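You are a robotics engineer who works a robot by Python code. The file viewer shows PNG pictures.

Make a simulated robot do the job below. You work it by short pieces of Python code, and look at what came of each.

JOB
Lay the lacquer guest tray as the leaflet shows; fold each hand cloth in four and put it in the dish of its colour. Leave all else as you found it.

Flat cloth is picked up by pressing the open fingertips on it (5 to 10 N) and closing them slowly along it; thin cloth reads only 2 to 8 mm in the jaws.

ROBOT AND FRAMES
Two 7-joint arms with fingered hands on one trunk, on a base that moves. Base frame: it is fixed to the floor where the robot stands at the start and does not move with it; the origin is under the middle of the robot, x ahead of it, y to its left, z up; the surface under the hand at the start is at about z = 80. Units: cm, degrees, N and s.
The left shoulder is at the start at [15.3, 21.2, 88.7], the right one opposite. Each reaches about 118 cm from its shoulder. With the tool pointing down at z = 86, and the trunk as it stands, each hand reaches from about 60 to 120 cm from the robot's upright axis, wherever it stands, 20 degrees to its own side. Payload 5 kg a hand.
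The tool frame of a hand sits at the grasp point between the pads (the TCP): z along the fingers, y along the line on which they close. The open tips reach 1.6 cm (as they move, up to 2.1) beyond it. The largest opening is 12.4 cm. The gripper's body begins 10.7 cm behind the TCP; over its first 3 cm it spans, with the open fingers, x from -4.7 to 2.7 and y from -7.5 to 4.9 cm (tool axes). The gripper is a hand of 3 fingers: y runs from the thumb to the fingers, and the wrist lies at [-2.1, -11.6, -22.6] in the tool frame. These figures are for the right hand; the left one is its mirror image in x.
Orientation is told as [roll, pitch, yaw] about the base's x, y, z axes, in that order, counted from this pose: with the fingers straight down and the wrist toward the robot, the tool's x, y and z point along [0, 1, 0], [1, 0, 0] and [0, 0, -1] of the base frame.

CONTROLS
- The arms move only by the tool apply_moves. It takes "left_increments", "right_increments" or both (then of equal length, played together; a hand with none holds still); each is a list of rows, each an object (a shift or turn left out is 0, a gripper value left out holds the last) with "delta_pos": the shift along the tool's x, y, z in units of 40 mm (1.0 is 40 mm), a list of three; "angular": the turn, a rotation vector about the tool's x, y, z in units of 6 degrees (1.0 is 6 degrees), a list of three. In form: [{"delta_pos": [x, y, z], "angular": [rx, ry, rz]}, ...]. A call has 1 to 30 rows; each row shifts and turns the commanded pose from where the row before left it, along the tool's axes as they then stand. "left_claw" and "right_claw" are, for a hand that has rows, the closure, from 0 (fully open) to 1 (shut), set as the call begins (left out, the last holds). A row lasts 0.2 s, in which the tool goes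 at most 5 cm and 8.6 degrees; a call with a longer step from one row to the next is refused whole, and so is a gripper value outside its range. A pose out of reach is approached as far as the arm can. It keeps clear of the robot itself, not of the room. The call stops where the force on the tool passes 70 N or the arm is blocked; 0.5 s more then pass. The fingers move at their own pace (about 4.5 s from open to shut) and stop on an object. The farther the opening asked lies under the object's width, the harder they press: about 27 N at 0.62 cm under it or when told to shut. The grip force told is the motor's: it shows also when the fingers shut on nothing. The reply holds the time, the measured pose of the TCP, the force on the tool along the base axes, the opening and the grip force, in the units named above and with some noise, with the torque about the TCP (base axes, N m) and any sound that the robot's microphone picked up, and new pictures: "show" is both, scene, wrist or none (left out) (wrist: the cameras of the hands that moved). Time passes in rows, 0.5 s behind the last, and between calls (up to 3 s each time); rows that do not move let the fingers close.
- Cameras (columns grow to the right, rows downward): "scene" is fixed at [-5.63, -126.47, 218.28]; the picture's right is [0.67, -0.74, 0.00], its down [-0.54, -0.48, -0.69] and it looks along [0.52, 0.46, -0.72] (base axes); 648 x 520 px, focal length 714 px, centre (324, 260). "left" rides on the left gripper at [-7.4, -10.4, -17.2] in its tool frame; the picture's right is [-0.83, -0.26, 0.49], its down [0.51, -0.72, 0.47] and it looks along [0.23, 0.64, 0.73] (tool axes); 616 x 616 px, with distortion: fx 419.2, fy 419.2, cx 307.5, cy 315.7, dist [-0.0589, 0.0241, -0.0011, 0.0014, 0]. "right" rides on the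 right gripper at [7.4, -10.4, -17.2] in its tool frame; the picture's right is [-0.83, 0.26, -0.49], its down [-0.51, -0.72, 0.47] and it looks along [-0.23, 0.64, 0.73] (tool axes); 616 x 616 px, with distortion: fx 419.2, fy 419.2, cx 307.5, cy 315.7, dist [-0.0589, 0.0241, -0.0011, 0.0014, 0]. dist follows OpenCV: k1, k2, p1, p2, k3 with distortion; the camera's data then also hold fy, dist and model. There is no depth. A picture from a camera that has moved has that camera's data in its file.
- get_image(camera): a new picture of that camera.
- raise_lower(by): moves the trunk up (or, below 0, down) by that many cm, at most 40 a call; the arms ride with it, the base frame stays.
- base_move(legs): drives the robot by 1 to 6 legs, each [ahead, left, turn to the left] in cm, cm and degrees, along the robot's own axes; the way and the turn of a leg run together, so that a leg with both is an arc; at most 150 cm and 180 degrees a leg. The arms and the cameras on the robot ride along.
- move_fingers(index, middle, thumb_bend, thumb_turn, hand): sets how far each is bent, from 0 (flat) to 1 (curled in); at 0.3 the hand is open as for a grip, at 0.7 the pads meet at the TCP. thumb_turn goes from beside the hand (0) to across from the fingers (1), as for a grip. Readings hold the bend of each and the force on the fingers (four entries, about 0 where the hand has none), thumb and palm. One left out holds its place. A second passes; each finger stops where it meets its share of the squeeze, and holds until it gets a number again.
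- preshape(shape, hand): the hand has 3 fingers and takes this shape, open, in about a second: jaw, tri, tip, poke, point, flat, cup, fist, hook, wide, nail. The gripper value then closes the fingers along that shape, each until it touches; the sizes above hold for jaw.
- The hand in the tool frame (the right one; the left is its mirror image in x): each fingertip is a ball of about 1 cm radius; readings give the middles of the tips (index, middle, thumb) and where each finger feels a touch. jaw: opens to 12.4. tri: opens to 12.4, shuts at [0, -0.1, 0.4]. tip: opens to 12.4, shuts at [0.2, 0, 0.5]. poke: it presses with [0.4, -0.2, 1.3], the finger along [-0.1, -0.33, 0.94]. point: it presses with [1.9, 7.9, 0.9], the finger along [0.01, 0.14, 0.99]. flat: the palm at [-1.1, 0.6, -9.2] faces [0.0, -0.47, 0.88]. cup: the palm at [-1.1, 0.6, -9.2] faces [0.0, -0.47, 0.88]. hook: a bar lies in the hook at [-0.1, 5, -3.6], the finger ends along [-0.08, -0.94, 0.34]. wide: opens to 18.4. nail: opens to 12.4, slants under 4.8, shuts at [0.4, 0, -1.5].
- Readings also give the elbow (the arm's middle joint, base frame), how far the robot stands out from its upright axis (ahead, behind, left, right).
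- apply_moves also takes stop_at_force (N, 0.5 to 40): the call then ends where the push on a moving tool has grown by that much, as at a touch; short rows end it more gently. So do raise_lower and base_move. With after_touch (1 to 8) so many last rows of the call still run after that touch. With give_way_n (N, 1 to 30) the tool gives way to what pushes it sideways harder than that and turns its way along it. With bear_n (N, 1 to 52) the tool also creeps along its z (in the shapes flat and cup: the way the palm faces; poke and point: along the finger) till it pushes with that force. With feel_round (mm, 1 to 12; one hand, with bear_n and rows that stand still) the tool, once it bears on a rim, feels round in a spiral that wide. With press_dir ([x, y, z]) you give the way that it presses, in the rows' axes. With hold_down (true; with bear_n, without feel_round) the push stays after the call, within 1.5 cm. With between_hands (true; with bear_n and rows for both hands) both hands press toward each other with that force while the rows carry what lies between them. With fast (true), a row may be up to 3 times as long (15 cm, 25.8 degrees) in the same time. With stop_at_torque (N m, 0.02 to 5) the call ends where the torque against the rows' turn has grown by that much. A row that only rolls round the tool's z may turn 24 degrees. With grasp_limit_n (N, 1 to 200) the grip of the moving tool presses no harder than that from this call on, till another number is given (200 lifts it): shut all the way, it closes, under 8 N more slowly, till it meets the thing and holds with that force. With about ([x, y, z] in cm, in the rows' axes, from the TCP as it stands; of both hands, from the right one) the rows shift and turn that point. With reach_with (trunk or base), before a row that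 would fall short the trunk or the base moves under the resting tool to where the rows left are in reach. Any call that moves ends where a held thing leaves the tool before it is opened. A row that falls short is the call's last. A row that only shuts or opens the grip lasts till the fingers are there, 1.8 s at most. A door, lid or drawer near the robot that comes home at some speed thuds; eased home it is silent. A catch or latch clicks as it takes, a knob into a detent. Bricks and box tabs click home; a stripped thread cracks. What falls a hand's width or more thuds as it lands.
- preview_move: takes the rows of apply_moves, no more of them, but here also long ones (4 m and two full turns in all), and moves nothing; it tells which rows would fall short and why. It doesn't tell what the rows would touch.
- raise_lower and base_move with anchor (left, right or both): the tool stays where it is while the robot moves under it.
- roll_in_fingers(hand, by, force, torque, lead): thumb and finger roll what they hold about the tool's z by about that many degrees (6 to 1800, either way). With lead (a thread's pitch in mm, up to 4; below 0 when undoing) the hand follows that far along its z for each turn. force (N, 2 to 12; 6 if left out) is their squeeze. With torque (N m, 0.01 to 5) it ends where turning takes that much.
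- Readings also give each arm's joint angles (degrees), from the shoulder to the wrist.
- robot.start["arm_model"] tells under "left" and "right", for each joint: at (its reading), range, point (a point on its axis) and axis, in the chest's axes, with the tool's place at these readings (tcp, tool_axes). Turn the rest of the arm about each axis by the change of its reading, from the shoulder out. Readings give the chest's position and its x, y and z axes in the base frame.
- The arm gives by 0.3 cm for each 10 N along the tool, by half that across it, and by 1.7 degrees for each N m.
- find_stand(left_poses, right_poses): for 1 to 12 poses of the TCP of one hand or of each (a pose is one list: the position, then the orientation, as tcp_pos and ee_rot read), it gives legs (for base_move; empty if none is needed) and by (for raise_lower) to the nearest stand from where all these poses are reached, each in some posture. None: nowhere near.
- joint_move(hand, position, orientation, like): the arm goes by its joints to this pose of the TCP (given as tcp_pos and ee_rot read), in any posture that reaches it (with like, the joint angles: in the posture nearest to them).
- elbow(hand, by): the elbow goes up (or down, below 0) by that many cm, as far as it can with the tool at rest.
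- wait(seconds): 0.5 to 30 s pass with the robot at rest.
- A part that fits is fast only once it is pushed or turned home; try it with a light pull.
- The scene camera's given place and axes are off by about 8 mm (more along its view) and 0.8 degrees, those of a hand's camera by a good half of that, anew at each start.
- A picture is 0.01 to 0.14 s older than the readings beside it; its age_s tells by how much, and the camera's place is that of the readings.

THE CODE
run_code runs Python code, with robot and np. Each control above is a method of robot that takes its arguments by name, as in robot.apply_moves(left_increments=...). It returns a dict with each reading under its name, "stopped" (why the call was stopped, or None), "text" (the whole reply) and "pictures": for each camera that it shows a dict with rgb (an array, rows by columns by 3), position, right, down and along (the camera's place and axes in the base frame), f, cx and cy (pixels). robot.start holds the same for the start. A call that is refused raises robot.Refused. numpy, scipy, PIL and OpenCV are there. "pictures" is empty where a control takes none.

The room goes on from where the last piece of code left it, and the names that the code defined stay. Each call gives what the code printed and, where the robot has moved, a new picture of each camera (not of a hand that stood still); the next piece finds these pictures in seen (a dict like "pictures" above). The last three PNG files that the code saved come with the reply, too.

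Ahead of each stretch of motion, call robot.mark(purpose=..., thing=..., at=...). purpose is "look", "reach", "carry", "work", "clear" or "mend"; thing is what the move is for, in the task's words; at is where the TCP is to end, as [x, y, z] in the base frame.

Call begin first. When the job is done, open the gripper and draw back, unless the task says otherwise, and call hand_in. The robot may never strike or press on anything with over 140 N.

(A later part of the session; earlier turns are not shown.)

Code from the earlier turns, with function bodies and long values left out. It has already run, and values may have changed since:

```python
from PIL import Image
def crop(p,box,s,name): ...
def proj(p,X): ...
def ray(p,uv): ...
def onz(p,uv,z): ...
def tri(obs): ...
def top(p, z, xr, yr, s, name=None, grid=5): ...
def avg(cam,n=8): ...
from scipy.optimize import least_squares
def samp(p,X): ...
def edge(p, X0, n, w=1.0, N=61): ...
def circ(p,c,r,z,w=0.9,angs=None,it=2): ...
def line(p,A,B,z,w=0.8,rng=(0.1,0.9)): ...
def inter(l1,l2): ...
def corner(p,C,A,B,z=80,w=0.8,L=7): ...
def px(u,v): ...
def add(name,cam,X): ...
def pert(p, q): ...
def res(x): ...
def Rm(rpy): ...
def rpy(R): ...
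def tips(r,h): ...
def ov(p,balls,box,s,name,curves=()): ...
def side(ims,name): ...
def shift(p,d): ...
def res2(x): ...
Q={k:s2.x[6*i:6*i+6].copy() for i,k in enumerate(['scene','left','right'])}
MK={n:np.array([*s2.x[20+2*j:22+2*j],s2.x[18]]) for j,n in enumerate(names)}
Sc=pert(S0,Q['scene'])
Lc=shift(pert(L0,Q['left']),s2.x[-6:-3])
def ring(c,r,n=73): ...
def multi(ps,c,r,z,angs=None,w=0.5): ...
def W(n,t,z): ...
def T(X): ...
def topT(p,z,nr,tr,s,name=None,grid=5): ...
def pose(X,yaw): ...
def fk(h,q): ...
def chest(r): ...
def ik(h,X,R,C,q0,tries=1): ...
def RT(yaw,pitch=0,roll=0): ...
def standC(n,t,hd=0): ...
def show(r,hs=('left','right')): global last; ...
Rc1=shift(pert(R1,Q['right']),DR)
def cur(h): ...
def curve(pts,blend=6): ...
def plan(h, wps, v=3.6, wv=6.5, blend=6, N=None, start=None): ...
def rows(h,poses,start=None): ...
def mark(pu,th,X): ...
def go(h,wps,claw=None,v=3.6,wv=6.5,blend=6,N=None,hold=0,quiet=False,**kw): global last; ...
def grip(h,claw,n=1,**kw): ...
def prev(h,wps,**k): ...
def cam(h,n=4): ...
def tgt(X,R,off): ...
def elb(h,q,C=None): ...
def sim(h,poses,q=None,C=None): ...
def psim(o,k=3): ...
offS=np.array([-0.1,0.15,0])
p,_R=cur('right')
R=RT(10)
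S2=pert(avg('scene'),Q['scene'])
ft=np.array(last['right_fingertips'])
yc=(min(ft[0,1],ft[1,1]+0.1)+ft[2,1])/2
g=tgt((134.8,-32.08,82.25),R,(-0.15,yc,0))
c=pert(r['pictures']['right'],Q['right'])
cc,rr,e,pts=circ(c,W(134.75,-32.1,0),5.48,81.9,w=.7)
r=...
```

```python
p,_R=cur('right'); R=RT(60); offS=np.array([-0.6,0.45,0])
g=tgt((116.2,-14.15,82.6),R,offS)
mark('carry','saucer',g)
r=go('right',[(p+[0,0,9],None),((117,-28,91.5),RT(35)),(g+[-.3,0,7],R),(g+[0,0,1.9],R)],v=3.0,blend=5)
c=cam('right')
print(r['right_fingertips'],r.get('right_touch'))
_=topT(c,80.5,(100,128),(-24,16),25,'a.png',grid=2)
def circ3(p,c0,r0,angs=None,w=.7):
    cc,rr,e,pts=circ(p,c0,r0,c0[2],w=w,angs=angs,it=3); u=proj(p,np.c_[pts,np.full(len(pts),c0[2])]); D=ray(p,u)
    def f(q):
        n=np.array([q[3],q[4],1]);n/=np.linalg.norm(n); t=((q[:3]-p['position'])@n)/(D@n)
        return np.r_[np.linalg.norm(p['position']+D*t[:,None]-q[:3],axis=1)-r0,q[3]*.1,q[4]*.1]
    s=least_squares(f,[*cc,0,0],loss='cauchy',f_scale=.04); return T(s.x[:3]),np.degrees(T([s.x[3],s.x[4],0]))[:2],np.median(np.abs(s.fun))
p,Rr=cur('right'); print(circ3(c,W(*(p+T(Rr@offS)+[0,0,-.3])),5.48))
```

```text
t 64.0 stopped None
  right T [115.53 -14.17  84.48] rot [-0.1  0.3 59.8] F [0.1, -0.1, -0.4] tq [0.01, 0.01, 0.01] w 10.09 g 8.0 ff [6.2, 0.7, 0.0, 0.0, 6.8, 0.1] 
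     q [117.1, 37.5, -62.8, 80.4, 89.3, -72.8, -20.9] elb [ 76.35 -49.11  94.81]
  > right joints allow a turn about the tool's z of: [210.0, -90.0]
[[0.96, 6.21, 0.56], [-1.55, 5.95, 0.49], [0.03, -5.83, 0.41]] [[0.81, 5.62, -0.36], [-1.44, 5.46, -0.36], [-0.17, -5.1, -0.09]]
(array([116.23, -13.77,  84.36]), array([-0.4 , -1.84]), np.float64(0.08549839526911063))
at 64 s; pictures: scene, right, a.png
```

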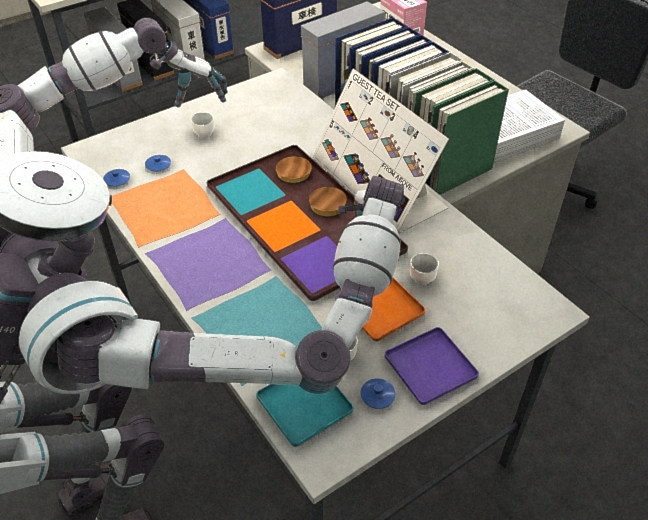

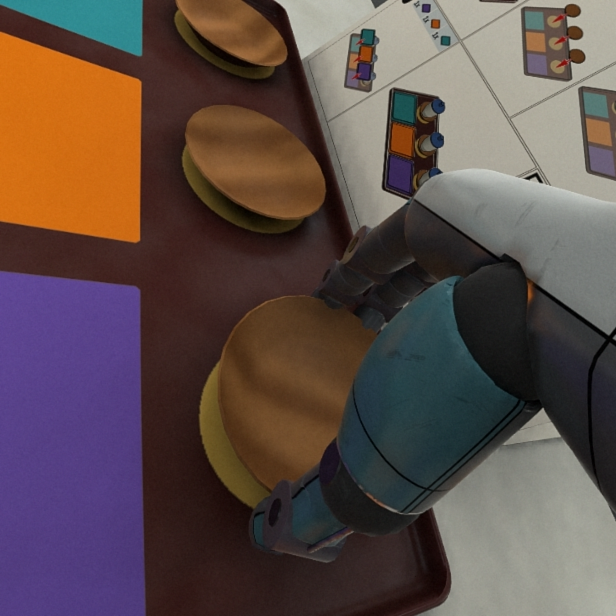

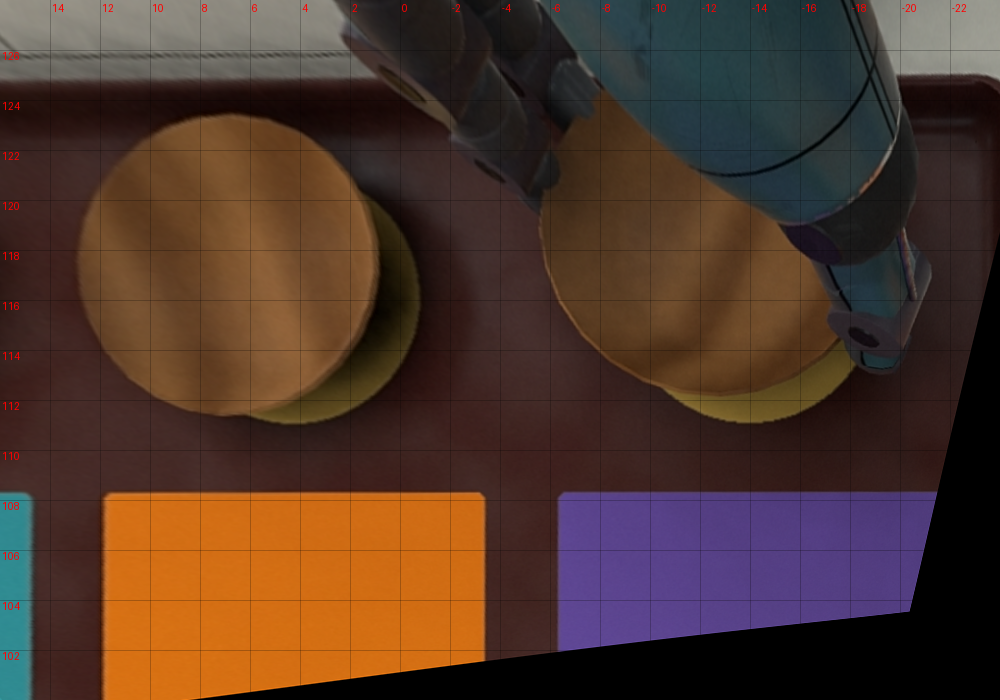

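```python
r=go('right',[((115.43,-14.35,82.1),R)],v=0.45,stop_at_force=2.5)
assert r['stopped'] and abs(cur('right')[0][2]-82.6)<0.45
mark('clear','saucer',(115.4,-14.3,89))
r=grip('right',0.0)
p,_R=cur('right'); R=RT(25)
mark('reach','cup',(120,-34,84.9))
r=go('right',[(p+[-.3,0,9.5],None),((119.9,-33.5,92),R),((119.9,-34,89.5),R)],blend=5)
c=cam('right')
for z in (86.0,86.3,86.6):
    cc,rr,e,pts=circ(c,W(120,-34,0),3.35,z,w=.3,it=3); print(T(cc),rr,e)
S2=pert(avg('scene'),Q['scene'])
SAU={}
for k in('c1','c2','c3'):
    cc,rr,e,pts=circ(S2,MK[k],5.45,82.0,w=.7); print(k,T(cc),rr,e); SAU[k]=T(cc)
_=topT(c,86.3,(110,130),(-44,-24),30,'a.png',grid=2)
```

```text
t 66.1 stopped stopped in row 8 (right hand): the force on the tool changed by as much as was asked; the commanded pose now lies on the row's line, as far along as the tool got
  right T [115.5  -14.35  82.38] rot [-0.1 -0.2 59.8] F [0.1, 0.0, -0.3] tq [0.0, 0.02, 0.0] w 9.69 g 7.7 ff [6.1, 0.6, 0.1, 0.0, 6.7, 0.0] 
     q [115.2, 38.0, -62.5, 81.0, 88.6, -71.3, -21.5] elb [ 75.93 -49.45  93.51]
  > right joints allow a turn about the tool's z of: [210.0, -130.0]
  > stopped in row 8 (right hand): the force on the tool changed by as much as was asked; the commanded pose now lies on the row's line, as far along as the tool got
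t 67.6 stopped None
  right T [115.5  -14.33  82.42] rot [-0.1 -0.2 59.8] F [0.1, -0.1, 0.0] tq [0.02, 0.02, 0.01] w 11.72 g 0.0 ff [0.0, 0.1, 0.0, 0.0, 0.0, 0.1] 
     q [115.2, 38.0, -62.5, 81.0, 88.6, -71.3, -21.5] elb [ 75.92 -49.45  93.62]
  > right joints allow a turn about the tool's z of: [210.0, -130.0]
t 70.2 stopped None
  right T [119.94 -34.    89.4 ] rot [ 0.1  0.2 25. ] F [0.0, -0.1, 0.0] tq [0.0, 0.01, 0.0] w 11.72 g 0.1 ff [0.0, 0.0, 0.0, 0.1, 0.1, 0.0] 
     q [120.7, 48.3, -62.1, 77.2, 78.4, -72.4, 1.0] elb [ 71.27 -56.13  98.1 ]
  > right joints allow a turn about the tool's z of: [160.0, -80.0]
[120.02 -33.95  86.  ] 3.3993160780219 0.009554480195249848
[119.84 -33.91  86.3 ] 3.3452244536811753 0.009255579869275055
[119.66 -33.89  86.6 ] 3.293509002505229 0.009014225402375287
c1 [116.35  22.96  82.  ] 5.511164274839512 0.06160544344592589
c2 [116.52   5.05  82.  ] 5.485339721431174 0.05859904450427411
c3 [116.52 -13.6   82.  ] 5.465312618754882 0.07203253394544662
at 71 s; pictures: scene, right, a.png
```

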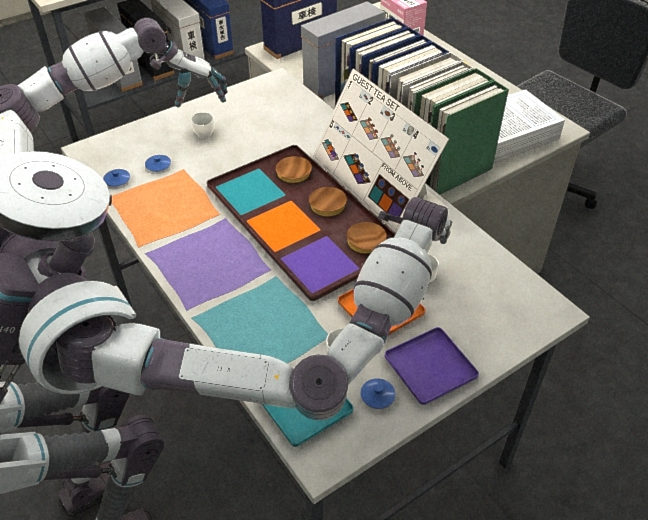

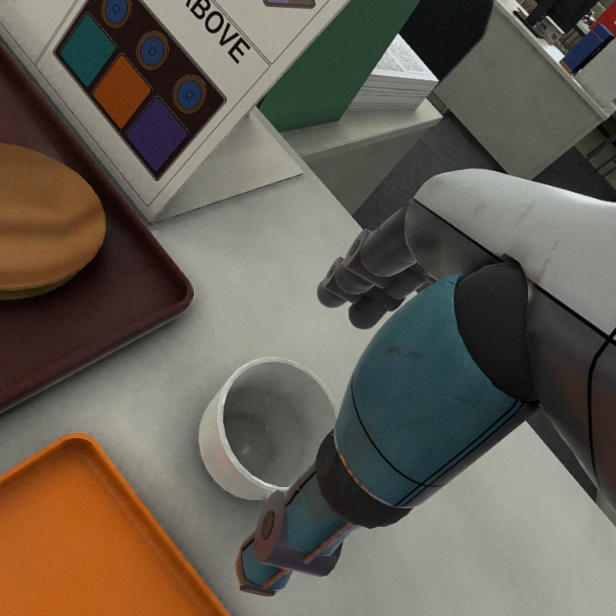

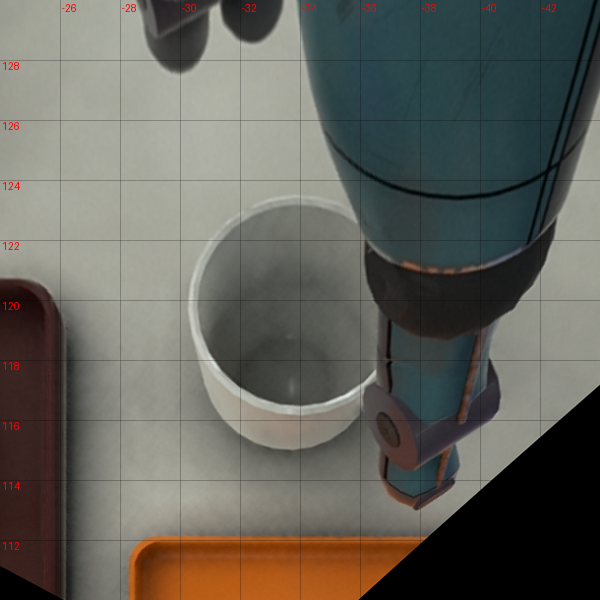

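```python
g=tgt((119.88,-33.92,85.1),R,(-0.25,0,0))
r=go('right',[(g,R)],v=1.2,claw=0.2,show='wrist')
r=grip('right',0.6,grasp_limit_n=8); print(r['right_fingertips'],r.get('right_touch'))
c=cam('right')
p,Rr=cur('right')
for z in (86.0,86.3):
    cc,rr,e,pts=circ(c,W(119.88,-33.92,0),3.35,z,w=.35,it=3); print(T(cc),rr,e, Rr.T@W(*(T(cc)-p)))
```

```text
t 75.0 stopped None
  right T [119.76 -33.64  85.09] rot [ 0.2 -0.1 25.1] F [-0.1, -0.1, -0.1] tq [0.02, -0.02, 0.0] w 9.73 g 0.0 ff [0.0, 0.0, 0.0, 0.0, 0.0, 0.0] 
     q [116.8, 49.0, -61.9, 78.9, 77.1, -69.1, 1.6] elb [ 70.46 -56.56  95.99]
  > right joints allow a turn about the tool's z of: [170.0, -90.0]
t 76.5 stopped None
  right T [119.78 -33.62  85.04] rot [ 0.2 -0.1 25.1] F [0.0, -0.1, -0.1] tq [0.03, -0.04, 0.01] w 6.44 g 7.6 ff [5.1, 2.3, 0.0, 0.0, 7.3, 0.1] 
     q [116.8, 49.0, -61.9, 78.9, 77.1, -69.1, 1.6] elb [ 70.54 -56.55  95.99]
  > right joints allow a turn about the tool's z of: [170.0, -90.0]
[[0.86, 4.21, 0.48], [-1.56, 4.2, 0.41], [-0.04, -4.32, 0.31]] [[0.78, 3.54, 0.39], [-1.19, 3.56, 0.41], [0.1, -3.45, 0.31]]
[120.31 -33.66  86.  ] 3.2768572158139215 0.07155973104395574 [-0.26  0.47 -0.96]
[120.34 -33.8   86.3 ] 3.4930577021990046 0.06568327473847524 [-0.39  0.44 -1.26]
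at 77 s; pictures: scene, right
```

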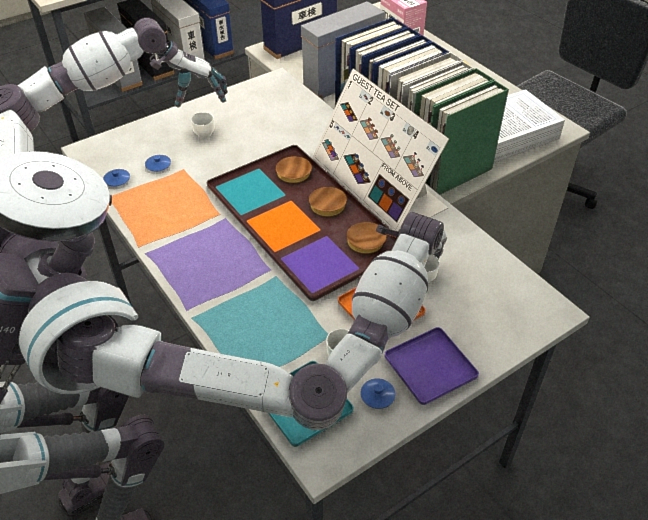

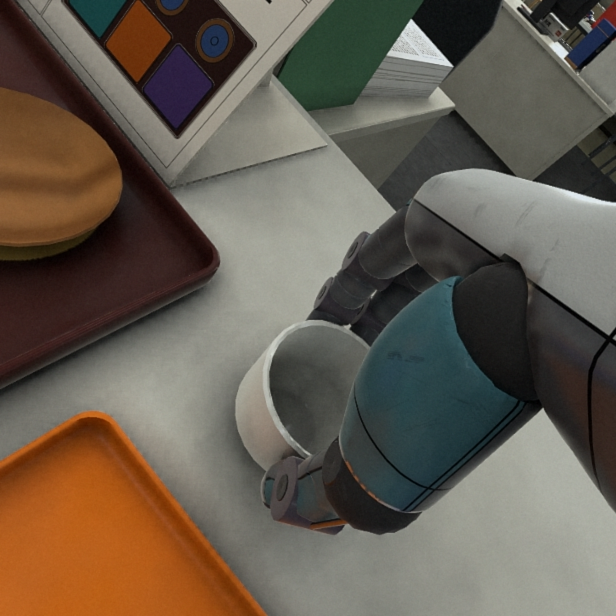

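```python
p,_R=cur('right'); R=RT(40); offC=np.array([-0.25,0.2,0])
g=tgt((116.35,4.45,86.4),R,offC)
mark('carry','cup',g)
r=go('right',[(p+[0,0,6.5],None),((116,-19,91.7),RT(33)),(g+[0,0,5],R),(g+[0,0,2.0],R)],v=3.2,blend=4.5)
c=cam('right')
print(r['right_fingertips'],r.get('right_touch'))
p,Rr=cur('right')
for z in (82.2,82.5):
    cc,rr,e,pts=circ(c,W(116.35,4.45,0),5.48,z,w=.5,it=3,angs=np.arange(70,200,4)); print('saucer',T(cc),rr,e)
for dz in (0.9,1.2,1.5):
    cc,rr,e,pts=circ(c,W(*(p+T(Rr@offC))),3.35,p[2]+dz,w=.3,it=3,angs=np.arange(0,200,4)); print('cup',T(cc),rr,e, Rr.T@W(*(T(cc)-p)))
side([Image.fromarray(topT(c,82.4,(106,126),(-6,14),30)),Image.fromarray(topT(c,p[2]+1.2,(106,126),(-6,14),30))],'a.png')
```

```text
t 80.4 stopped None
  right T [116.11   4.48  88.4 ] rot [-0.2  0.  40. ] F [0.0, 0.0, -1.0] tq [0.0, -0.01, -0.01] w 6.42 g 7.6 ff [5.1, 1.9, 0.0, 0.1, 7.4, 0.0] 
     q [123.2, 22.7, -68.7, 81.3, 70.4, -72.1, 16.5] elb [ 82.31 -37.89  98.12]
  > right joints allow a turn about the tool's z of: [150.0, -100.0]
[[0.86, 4.21, 0.48], [-1.49, 4.23, 0.47], [0.03, -4.37, 0.43]] [[0.81, 3.56, 0.5], [-1.24, 3.42, 0.37], [0.13, -3.52, 0.25]]
saucer [116.73   4.09  82.2 ] 5.856468806931884 0.03388819516336028
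saucer [116.56   4.08  82.5 ] 5.778545455224145 0.03346261334922751
cup [116.83   4.66  89.3 ] 3.525729877563851 0.03240054426056105 [-0.32  0.67 -0.9 ]
cup [116.6    4.63  89.6 ] 3.4686831006060324 0.03347220204624013 [-0.2   0.47 -1.2 ]
cup [116.34   4.6   89.9 ] 3.39725650749647 0.0361273680873182 [-0.05  0.25 -1.5 ]
at 80 s; pictures: scene, right, a.png
```

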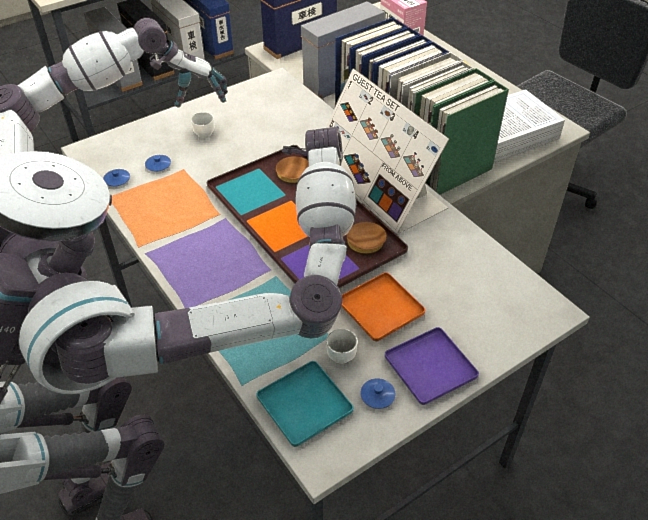

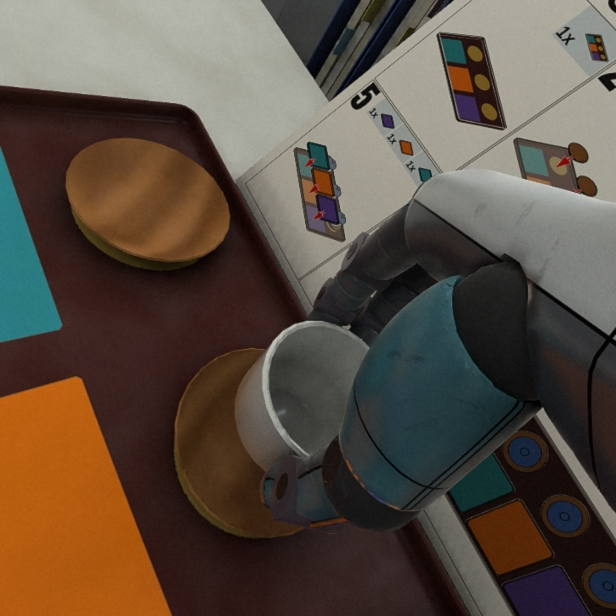

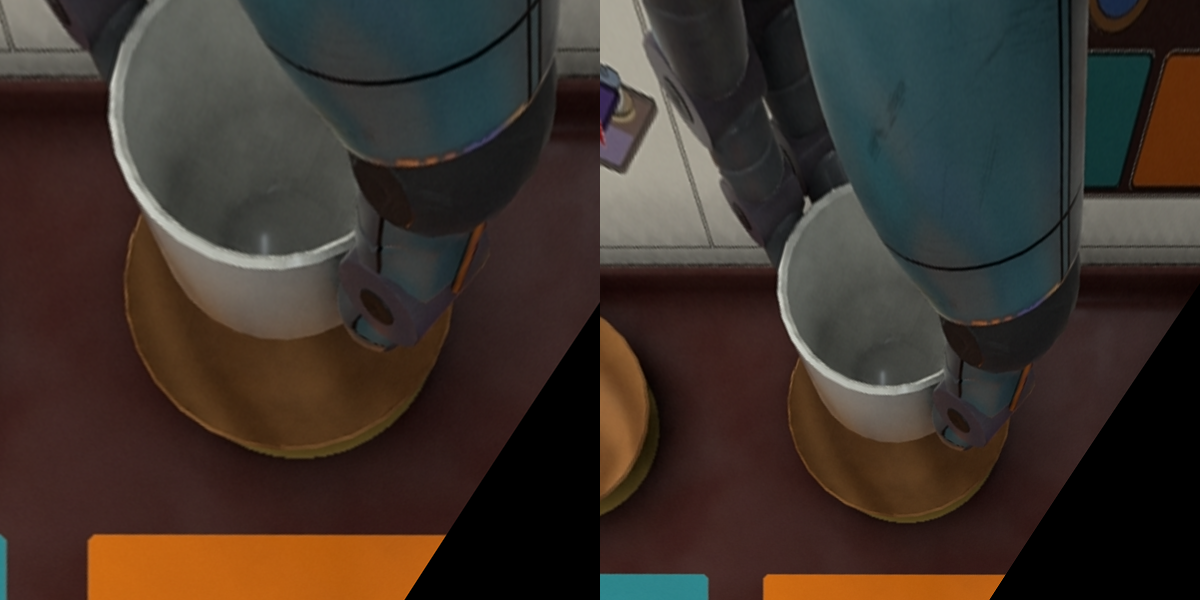

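```python
r=go('right',[((116.22,4.35,85.6),R)],v=0.45,stop_at_force=2.5)
print(r['right_fingertips'],r.get('right_touch'))
```

```text
t 82.8 stopped stopped in row 9 (right hand): the force on the tool changed by as much as was asked; the commanded pose now lies on the row's line, as far along as the tool got
  right T [116.13   4.36  85.96] rot [ 0.3  0.2 40. ] F [0.2, 0.0, 0.2] tq [-0.01, 0.04, 0.01] w 6.42 g 8.3 ff [5.2, 2.1, 0.1, 0.0, 7.5, 0.0] 
     q [121.3, 23.0, -68.7, 81.5, 69.5, -71.0, 16.4] elb [ 82.03 -38.03  96.6 ]
  > right joints allow a turn about the tool's z of: [150.0, -100.0]
  > stopped in row 9 (right hand): the force on the tool changed by as much as was asked; the commanded pose now lies on the row's line, as far along as the tool got
[[0.86, 4.21, 0.48], [-1.49, 4.23, 0.47], [0.03, -4.37, 0.43]] [[0.8, 3.5, 0.49], [-1.15, 3.47, 0.43], [0.09, -3.49, 0.35]]
at 83 s; pictures: scene, right
```

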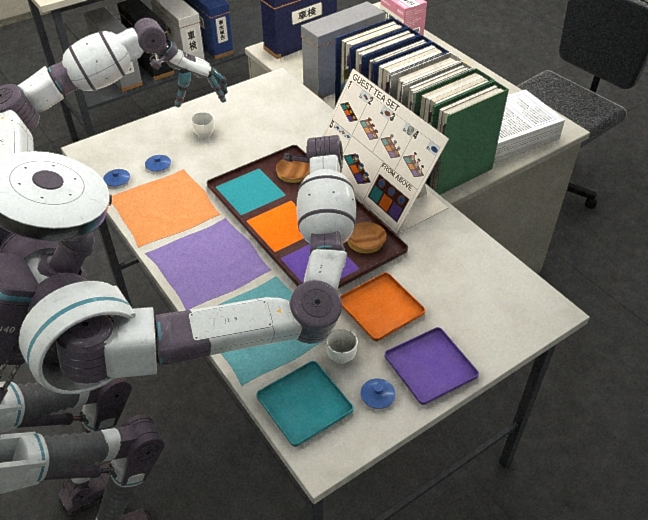

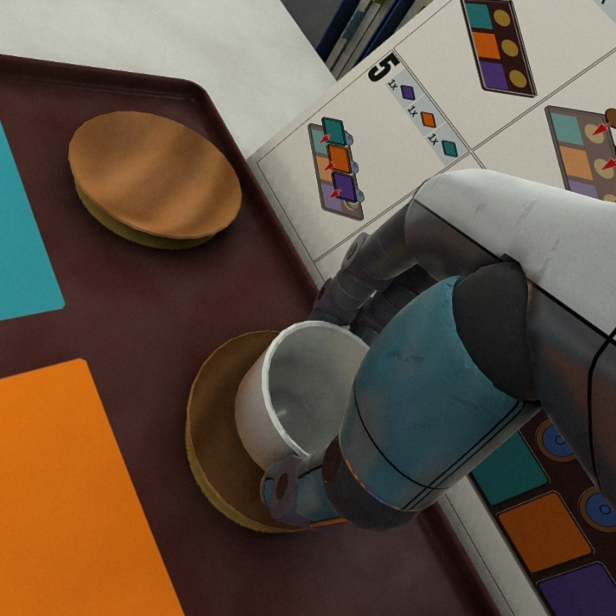

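```python
mark('clear','cup',(116.1,4.4,92))
r=grip('right',0.2)
p,_R=cur('right'); R=RT(30)
wp=[(p+[0,0,7],None),((88.5,-41,93),R),((87.7,-42.1,89.3),R)]
psim(sim('right',plan('right',wp,blend=4)),5)
mark('reach','cup',(87.7,-42.1,85))
r=go('right',wp,blend=4)
c=cam('right')
for z in (86.0,86.3,86.6):
    cc,rr,e,pts=circ(c,W(87.8,-42.1,0),3.35,z,w=.3,it=3); print(T(cc),rr,e)
S2=pert(avg('scene'),Q['scene'])
_=topT(c,86.3,(78,98),(-52,-32),30,'a.png',grid=2)
crop(S2,(260,130,400,270),6,'b.png')
```

```text
t 84.3 stopped None
  right T [116.13   4.37  85.94] rot [ 0.3  0.1 40. ] F [0.2, 0.0, 0.1] tq [-0.01, 0.03, 0.01] w 10.09 g 0.1 ff [0.0, 0.0, 0.0, 0.0, 0.1, 0.0] 
     q [121.3, 23.0, -68.7, 81.5, 69.5, -70.9, 16.4] elb [ 82.03 -38.03  96.6 ]
  > right joints allow a turn about the tool's z of: [150.0, -100.0]
   [116.13   4.37  87.08] [122.  23. -68.  81.  70. -72.  16.] 0.01 [ 82.16 -37.95  97.18]
   [109.92  -5.83  92.95] [123.  36. -65.  96.  74. -77.  20.] 0.0 [ 77.75 -47.74  99.01]
   [101.   -20.48  92.97] [120.  56. -60. 111.  80. -78.  20.] 0.0 [ 66.6  -60.3   98.49]
   [ 92.07 -35.13  92.99] [115.  78. -55. 120.  90. -73.  12.] 0.0 [ 50.57 -68.74 100.48]
   [ 87.7 -42.1  89.3] [110.  90. -57. 122.  95. -65.   4.] 0.01 [ 40.76 -70.6  102.67]
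t 88.7 stopped None
  right T [ 87.72 -42.05  89.19] rot [-0.1 -0.4 30.2] F [-0.1, 0.0, 0.0] tq [0.0, -0.02, 0.0] w 10.11 g 0.1 ff [0.1, 0.1, 0.1, 0.0, 0.0, 0.0] 
     q [107.9, 90.2, -55.2, 122.5, 94.9, -63.7, 3.5] elb [ 40.64 -70.65 102.8 ]
  > right joints allow a turn about the tool's z of: [90.0, -180.0]
[ 88.01 -41.97  86.  ] 3.498334260524619 0.050133991715602066
[ 87.82 -41.96  86.3 ] 3.444337592948206 0.04871040706020313
[ 87.63 -41.95  86.6 ] 3.3900586604811775 0.04756281682037233
at 89 s; pictures: scene, right, a.png, b.png
```

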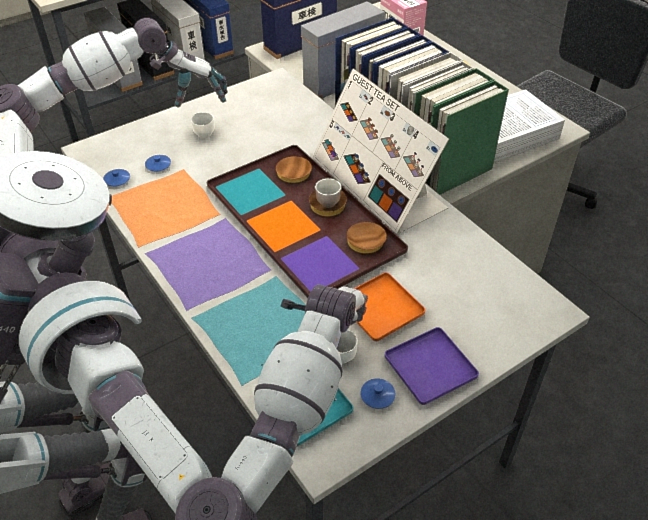

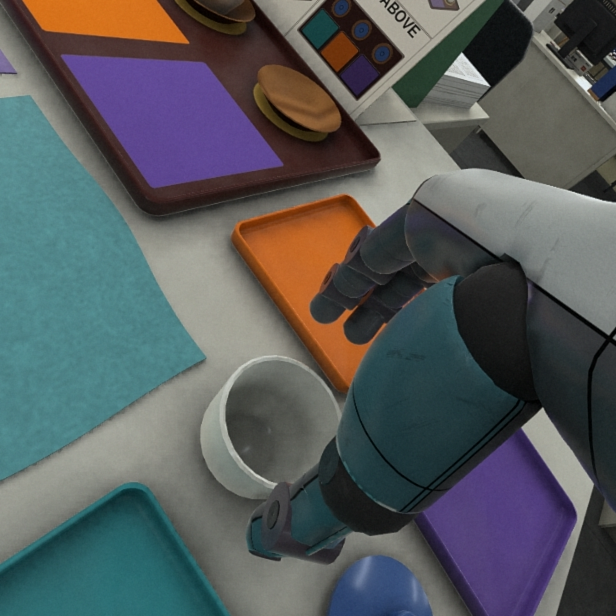

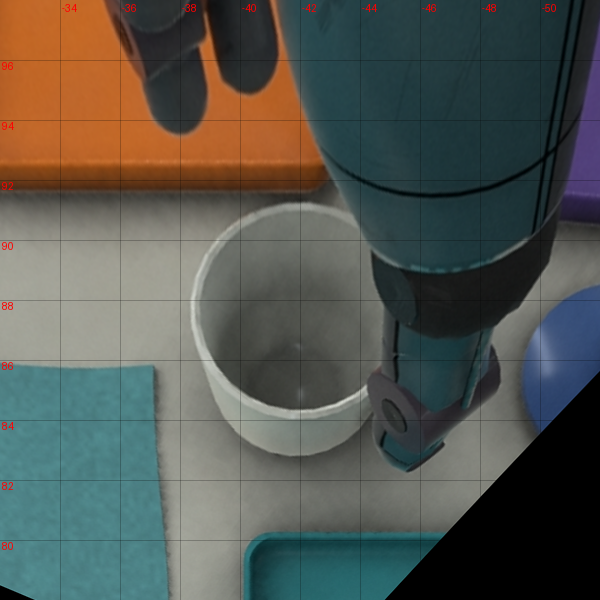

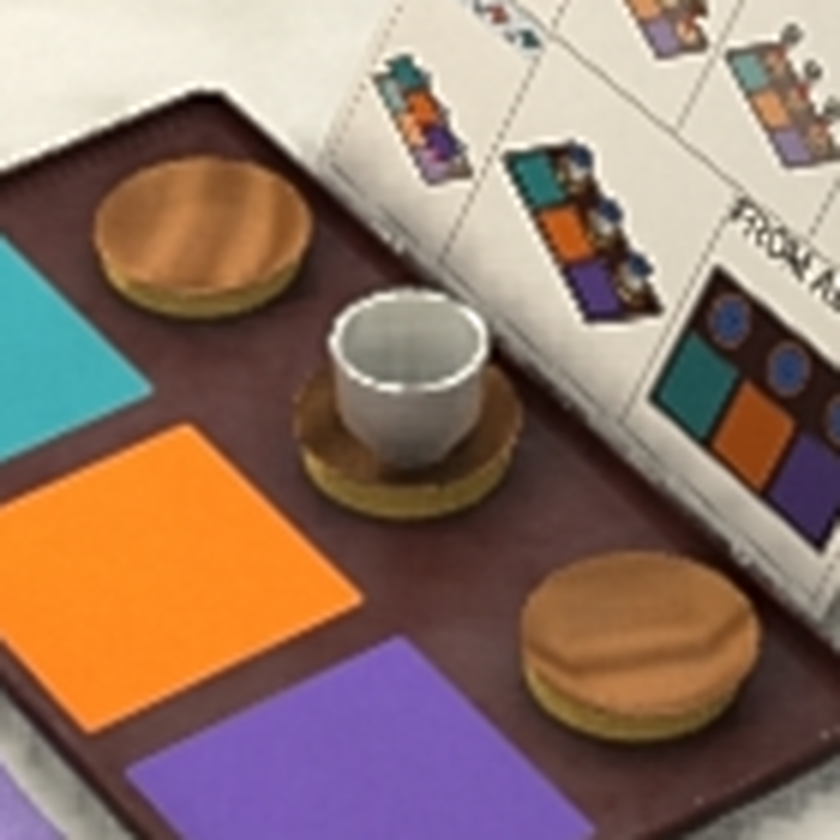

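```python
g=tgt((87.8,-41.96,85.0),R,(-0.25,0.1,0))
r=go('right',[(g,R)],v=1.2,quiet=True)
r=grip('right',0.6,grasp_limit_n=8); print(r['right_fingertips'],r.get('right_touch'))
assert 6.0<r['right_width']<7.0
p,_R=cur('right'); R=RT(40); offC=np.array([-0.15,0.2,0])
g=tgt((116.4,-14.05,85.95),R,offC)
wp=[(p+[0,0,6],None),(g+[0,0,5.2],R),(g+[0,0,2.0],R)]
psim(sim('right',plan('right',wp,blend=4.5)),4)
mark('carry','cup',g)
r=go('right',wp,v=3.2,blend=4.5)
c=cam('right')
print(r['right_fingertips'],r.get('right_touch'))
p,Rr=cur('right')
for dz in (1.2,1.5):
    cc,rr,e,pts=circ(c,W(*(p+T(Rr@offC))),3.35,p[2]+dz,w=.3,it=3,angs=np.arange(0,200,4)); print('cup',T(cc),rr,e, Rr.T@W(*(T(cc)-p)))
ov(c,[],(150,280,400,560),3.5,'a.png',curves=[(ring(W(116.4,-14.05,82.35),5.48),'lime'),(ring(W(*(p+T(Rr@offC)+[0,0,1.4])),3.65),'red')])
```

```text
t 92.0 stopped None
  right T [ 87.58 -41.84  85.01] rot [ 0.1  0.3 29.7] F [0.4, -0.1, 0.0] tq [0.04, -0.01, 0.01] w 6.37 g 8.1 ff [4.6, 2.7, 0.0, 0.1, 6.9, 0.0] 
     q [104.4, 90.9, -57.3, 123.6, 91.9, -59.4, 4.4] elb [ 40.12 -70.67 102.7 ]
  > right joints allow a turn about the tool's z of: [90.0, -180.0]
[[0.85, 4.01, 0.54], [-1.51, 3.89, 0.44], [0.04, -4.54, 0.4]] [[0.69, 3.31, 0.38], [-1.33, 3.2, 0.39], [0.29, -3.74, 0.26]]
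   [ 87.58 -41.84  86.19] [105.  91. -56. 123.  93. -61.   4.] 0.0 [ 40.32 -70.65 102.65]
   [ 94.88 -34.74  91.05] [111.  74. -53. 117.  88. -73.  10.] 0.0 [ 53.02 -67.88  98.83]
   [105.07 -24.84  91.1 ] [115.  56. -57. 104.  81. -77.  10.] 0.0 [ 66.3  -60.33  96.58]
   [115.21 -14.98  90.64] [119.  39. -60.  87.  77. -76.   4.] 0.0 [ 75.95 -50.16  96.68]
   [116.15 -14.06  87.95] [118.  38. -61.  86.  76. -74.   4.] 0.01 [ 76.29 -49.41  95.51]
t 95.8 stopped None
  right T [116.06 -13.98  87.96] rot [-0.1  0.  40.1] F [0.3, 0.4, -0.8] tq [-0.07, 0.03, -0.01] w 6.31 g 7.5 ff [5.3, 2.3, 0.0, 0.1, 7.8, 0.0] 
     q [119.3, 38.6, -63.2, 86.1, 77.3, -72.5, 4.3] elb [ 76.13 -49.81  96.3 ]
  > right joints allow a turn about the tool's z of: [180.0, -100.0]
[[0.85, 4.01, 0.54], [-1.51, 3.89, 0.44], [0.1, -4.62, 0.36]] [[0.68, 3.35, 0.55], [-1.28, 3.08, 0.55], [0.12, -3.73, 0.43]]
cup [116.22 -13.85  89.16] 3.4435886818397616 0.0347502816546712 [-0.02  0.21 -1.2 ]
cup [115.98 -13.88  89.46] 3.3717044279918045 0.03521251092948385 [ 0.12  0.   -1.5 ]
at 96 s; pictures: scene, right, a.png
```

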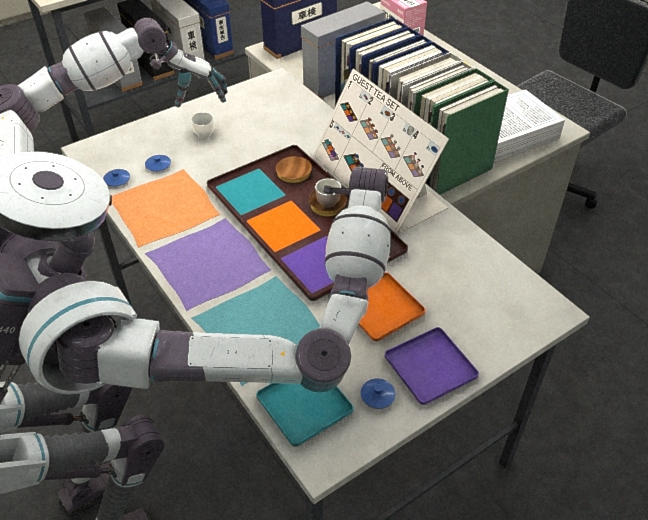

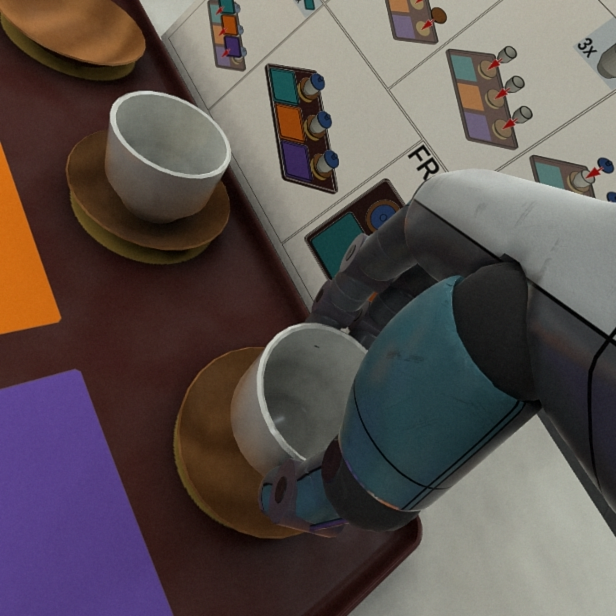

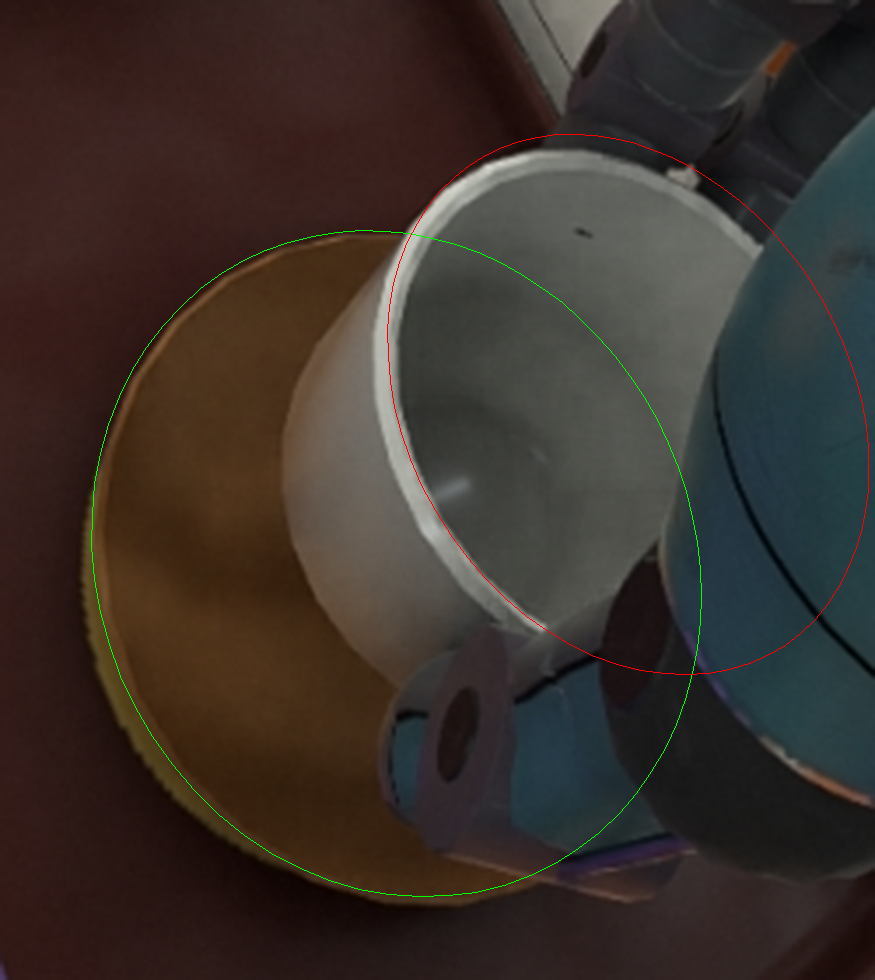

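```python
r=go('right',[((116.33,-14.15,85.5),R)],v=0.45,stop_at_force=2.5)
assert r['stopped'] and abs(cur('right')[0][2]-85.9)<0.4
mark('clear','cup',(116.3,-14.1,92))
r=grip('right',0.22)
p,_R=cur('right'); R=RT(25)
wp=[(p+[0,0,7],None),((90,-54,93),R),((88.1,-55.65,88.5),R)]
mark('reach','lid',(88.1,-55.65,83))
r=go('right',wp,blend=4)
c=cam('right')
for z in (80.4,80.7,81.0):
    cc,rr,e,pts=circ(c,W(88.1,-55.6,0),4.05,z,w=.5,it=3); print(T(cc),rr,e)
crop(c,(170,330,370,560),4.5,'a.png')
def axis_z(p,uv,c):
    d=ray(p,uv)[0]; t=(np.array(c[:2])-p['position'][:2])@d[:2]/(d[:2]@d[:2]); return p['position']+t*d
print(T(axis_z(Sc,(378.1,386.7),W(88.14,-55.38,0))), T(axis_z(Rc1,(128.8,452.7),W(88.14,-55.38,0))),T(axis_z(Lc,(160+247/8-.5,535+446/8-.5),W(70.5,51.9,0))))
```

```text
t 97.8 stopped stopped in row 8 (right hand): the force on the tool changed by as much as was asked; the commanded pose now lies on the row's line, as far along as the tool got
  right T [116.32 -14.11  86.04] rot [-0.1  0.  40.1] F [0.2, -0.1, -0.8] tq [0.01, 0.02, 0.0] w 6.31 g 8.6 ff [5.4, 2.4, 0.0, 0.1, 7.8, 0.0] 
     q [117.8, 38.6, -63.2, 86.0, 76.5, -71.5, 3.8] elb [ 76.03 -49.85  95.3 ]
  > right joints allow a turn about the tool's z of: [190.0, -100.0]
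  > stopped in row 8 (right hand): the force on the tool changed by as much as was asked; the commanded pose now lies on the row's line, as far along as the tool got
t 99.3 stopped None
  right T [116.32 -14.1   86.04] rot [-0.1 -0.1 40.1] F [0.1, 0.1, 0.0] tq [-0.02, 0.01, 0.0] w 10.03 g 0.0 ff [0.1, 0.1, 0.0, 0.0, 0.0, 0.0] 
     q [117.8, 38.6, -63.2, 86.0, 76.5, -71.4, 3.8] elb [ 76.03 -49.85  95.3 ]
  > right joints allow a turn about the tool's z of: [190.0, -100.0]
t 103.5 stopped None
  right T [ 87.89 -55.56  88.56] rot [ 0.1  0.4 24.7] F [0.1, -0.3, 0.0] tq [0.04, 0.01, 0.03] w 9.97 g 0.1 ff [0.0, 0.0, 0.1, 0.0, 0.0, 0.0] 
     q [104.0, 97.3, -55.1, 111.0, 102.6, -61.5, -10.2] elb [ 35.37 -70.66 104.89]
  > right joints allow a turn about the tool's z of: [100.0, -100.0]
[ 88.25 -55.79  80.4 ] 4.085088478083675 0.012833753645153934
[ 88.1  -55.76  80.7 ] 4.035058841543479 0.01274135110347352
[ 87.96 -55.74  81.  ] 3.9850381533531096 0.012530641650533525
[ 88.2  -55.43  83.01] [ 88.14 -55.39  82.54] [70.42 51.9  82.39]
at 103 s; pictures: scene, right, a.png
```

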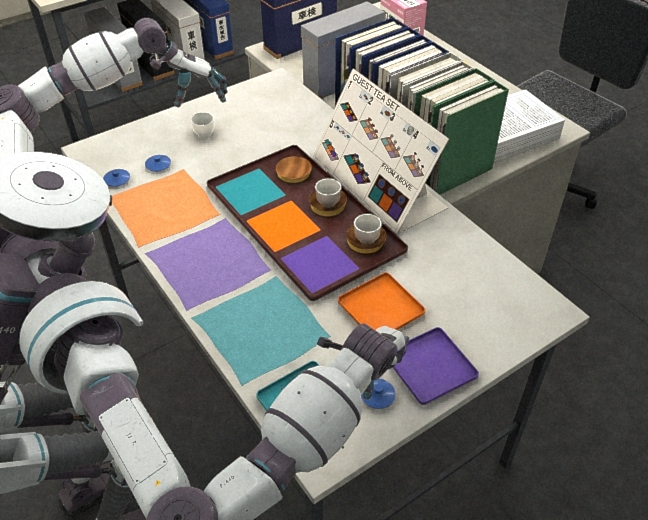

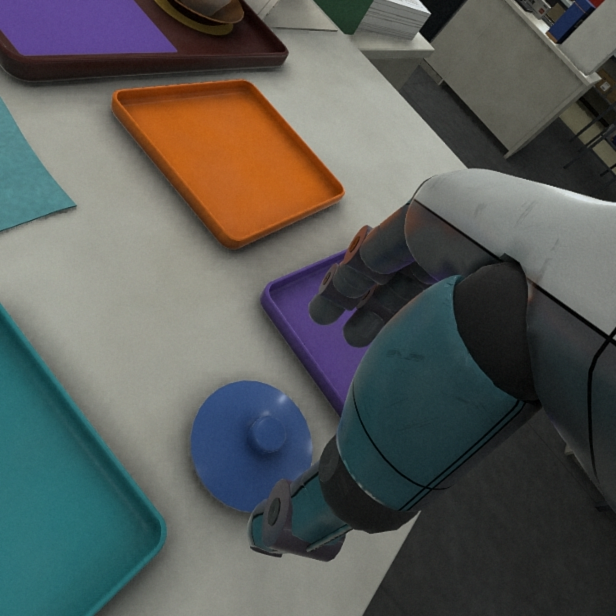

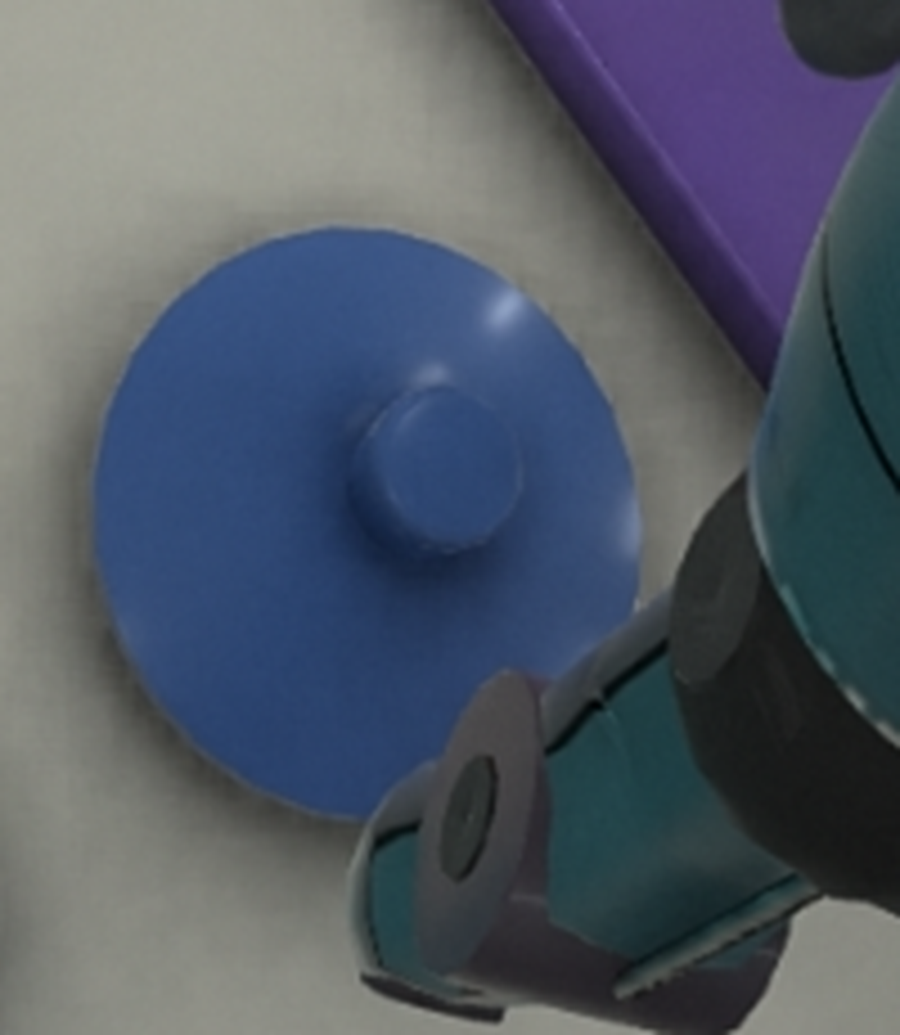

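```python
Rlid=c
c=cam('left')
for z in (85.8,86.1):
    cc,rr,e,pts=circ(c,W(103.1,56.9,0),3.35,z,w=.25,it=3); print('cupL',T(cc),rr,e)
    if z==85.8: cl=T(cc); rl=rr
zr=85.8+(rl-3.35)/0.15
cc,rr,e,pts=circ(c,W(*cl),3.35,zr,w=.25,it=3); cl=T(cc); print(cl,rr)
R=RT(-25)
g=tgt((cl[0],cl[1],cl[2]-1.15),R,(0.2,0,0))
mark('reach','cup',g)
r=go('left',[(g+[0,0,4],R),(g,R)],v=1.8,claw=0.2,blend=2)
r=grip('left',0.6,grasp_limit_n=8); print(r['left_fingertips'],r.get('left_touch'))
assert 6.0<r['left_width']<7.0
p,_R=cur('left'); R=RT(-40); offC=np.array([0.15,0.0,0])
g=tgt((116.25,22.85,p[2]+1.0),R,offC)
wp=[(p+[0,0,6],None),(g+[0,0,5.0],R),(g+[0,0,2.0],R)]
mark('carry','cup',g)
r=go('left',wp,v=3.2,blend=4.5)
c=cam('left')
print(r['left_fingertips'],r.get('left_touch'))
p,Rr=cur('left')
for dz in (1.2,1.5):
    cc,rr,e,pts=circ(c,W(*(p+T(Rr@offC))),3.35,p[2]+dz,w=.3,it=3,angs=np.arange(-200,0,4)-20); print('cup',T(cc),rr,e, Rr.T@W(*(T(cc)-p)))
ov(c,[],(216,280,466,560),3.5,'a.png',curves=[(ring(W(116.25,22.85,81.95),5.48),'lime'),(ring(W(*(p+T(Rr@offC)+[0,0,1.3])),3.65),'red')])
```

```text
cupL [103.16  56.91  85.8 ] 3.3624447471127765 0.010031114534777119
cupL [103.    56.87  86.1 ] 3.3202633540840836 0.009875231146188712
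[103.11  56.9   85.88] 3.35114131338498
t 105.3 stopped None
  left T [102.99  56.73  84.73] rot [  0.2   0.  -25. ] F [-0.1, -0.2, 0.2] tq [0.04, -0.02, 0.03] w 9.79 g 0.0 ff [0.0, 0.0, 0.0, 0.1, 0.0, 0.1] 
     q [130.1, 78.3, -83.8, 86.4, 101.2, -61.4, -19.7] elb [ 49.42  65.79 102.21]
  > left joints allow a turn about the tool's z of: [140.0, -200.0]
t 106.9 stopped None
  left T [102.99  56.73  84.73] rot [  0.2   0.  -25. ] F [0.1, -0.5, 0.0] tq [0.05, -0.05, 0.03] w 6.35 g 8.7 ff [4.2, 3.8, 0.0, 0.0, 7.8, 0.0] 
     q [130.1, 78.3, -83.8, 86.4, 101.2, -61.4, -19.7] elb [ 49.42  65.79 102.21]
  > left joints allow a turn about the tool's z of: [140.0, -200.0]
[[-0.97, 4.04, 0.47], [1.6, 4.03, 0.51], [0.0, -4.35, 0.43]] [[-0.68, 3.44, 0.57], [1.49, 3.13, 0.5], [0.16, -3.6, 0.33]]
t 110.6 stopped None
  left T [116.19  22.68  87.82] rot [  0.1   0.  -40. ] F [-0.4, -0.3, -1.2] tq [0.02, -0.08, 0.03] w 6.31 g 8.0 ff [4.1, 3.7, 0.0, 0.0, 8.0, 0.0] 
     q [133.6, 48.6, -85.7, 83.1, 95.6, -60.8, -6.6] elb [ 70.42  53.37 104.4 ]
  > left joints allow a turn about the tool's z of: [100.0, -190.0]
[[-0.97, 4.04, 0.47], [1.6, 4.03, 0.51], [0.0, -4.35, 0.43]] [[-0.6, 3.41, 0.45], [1.52, 3.15, 0.53], [0.09, -3.74, 0.32]]
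cup [116.41  22.65  89.02] 3.4427714392179647 0.0366143335442608 [ 0.11  0.19 -1.2 ]
cup [116.16  22.67  89.32] 3.3785821925979156 0.03591888075419081 [-0.03 -0.01 -1.5 ]
at 111 s; pictures: scene, left, a.png
```

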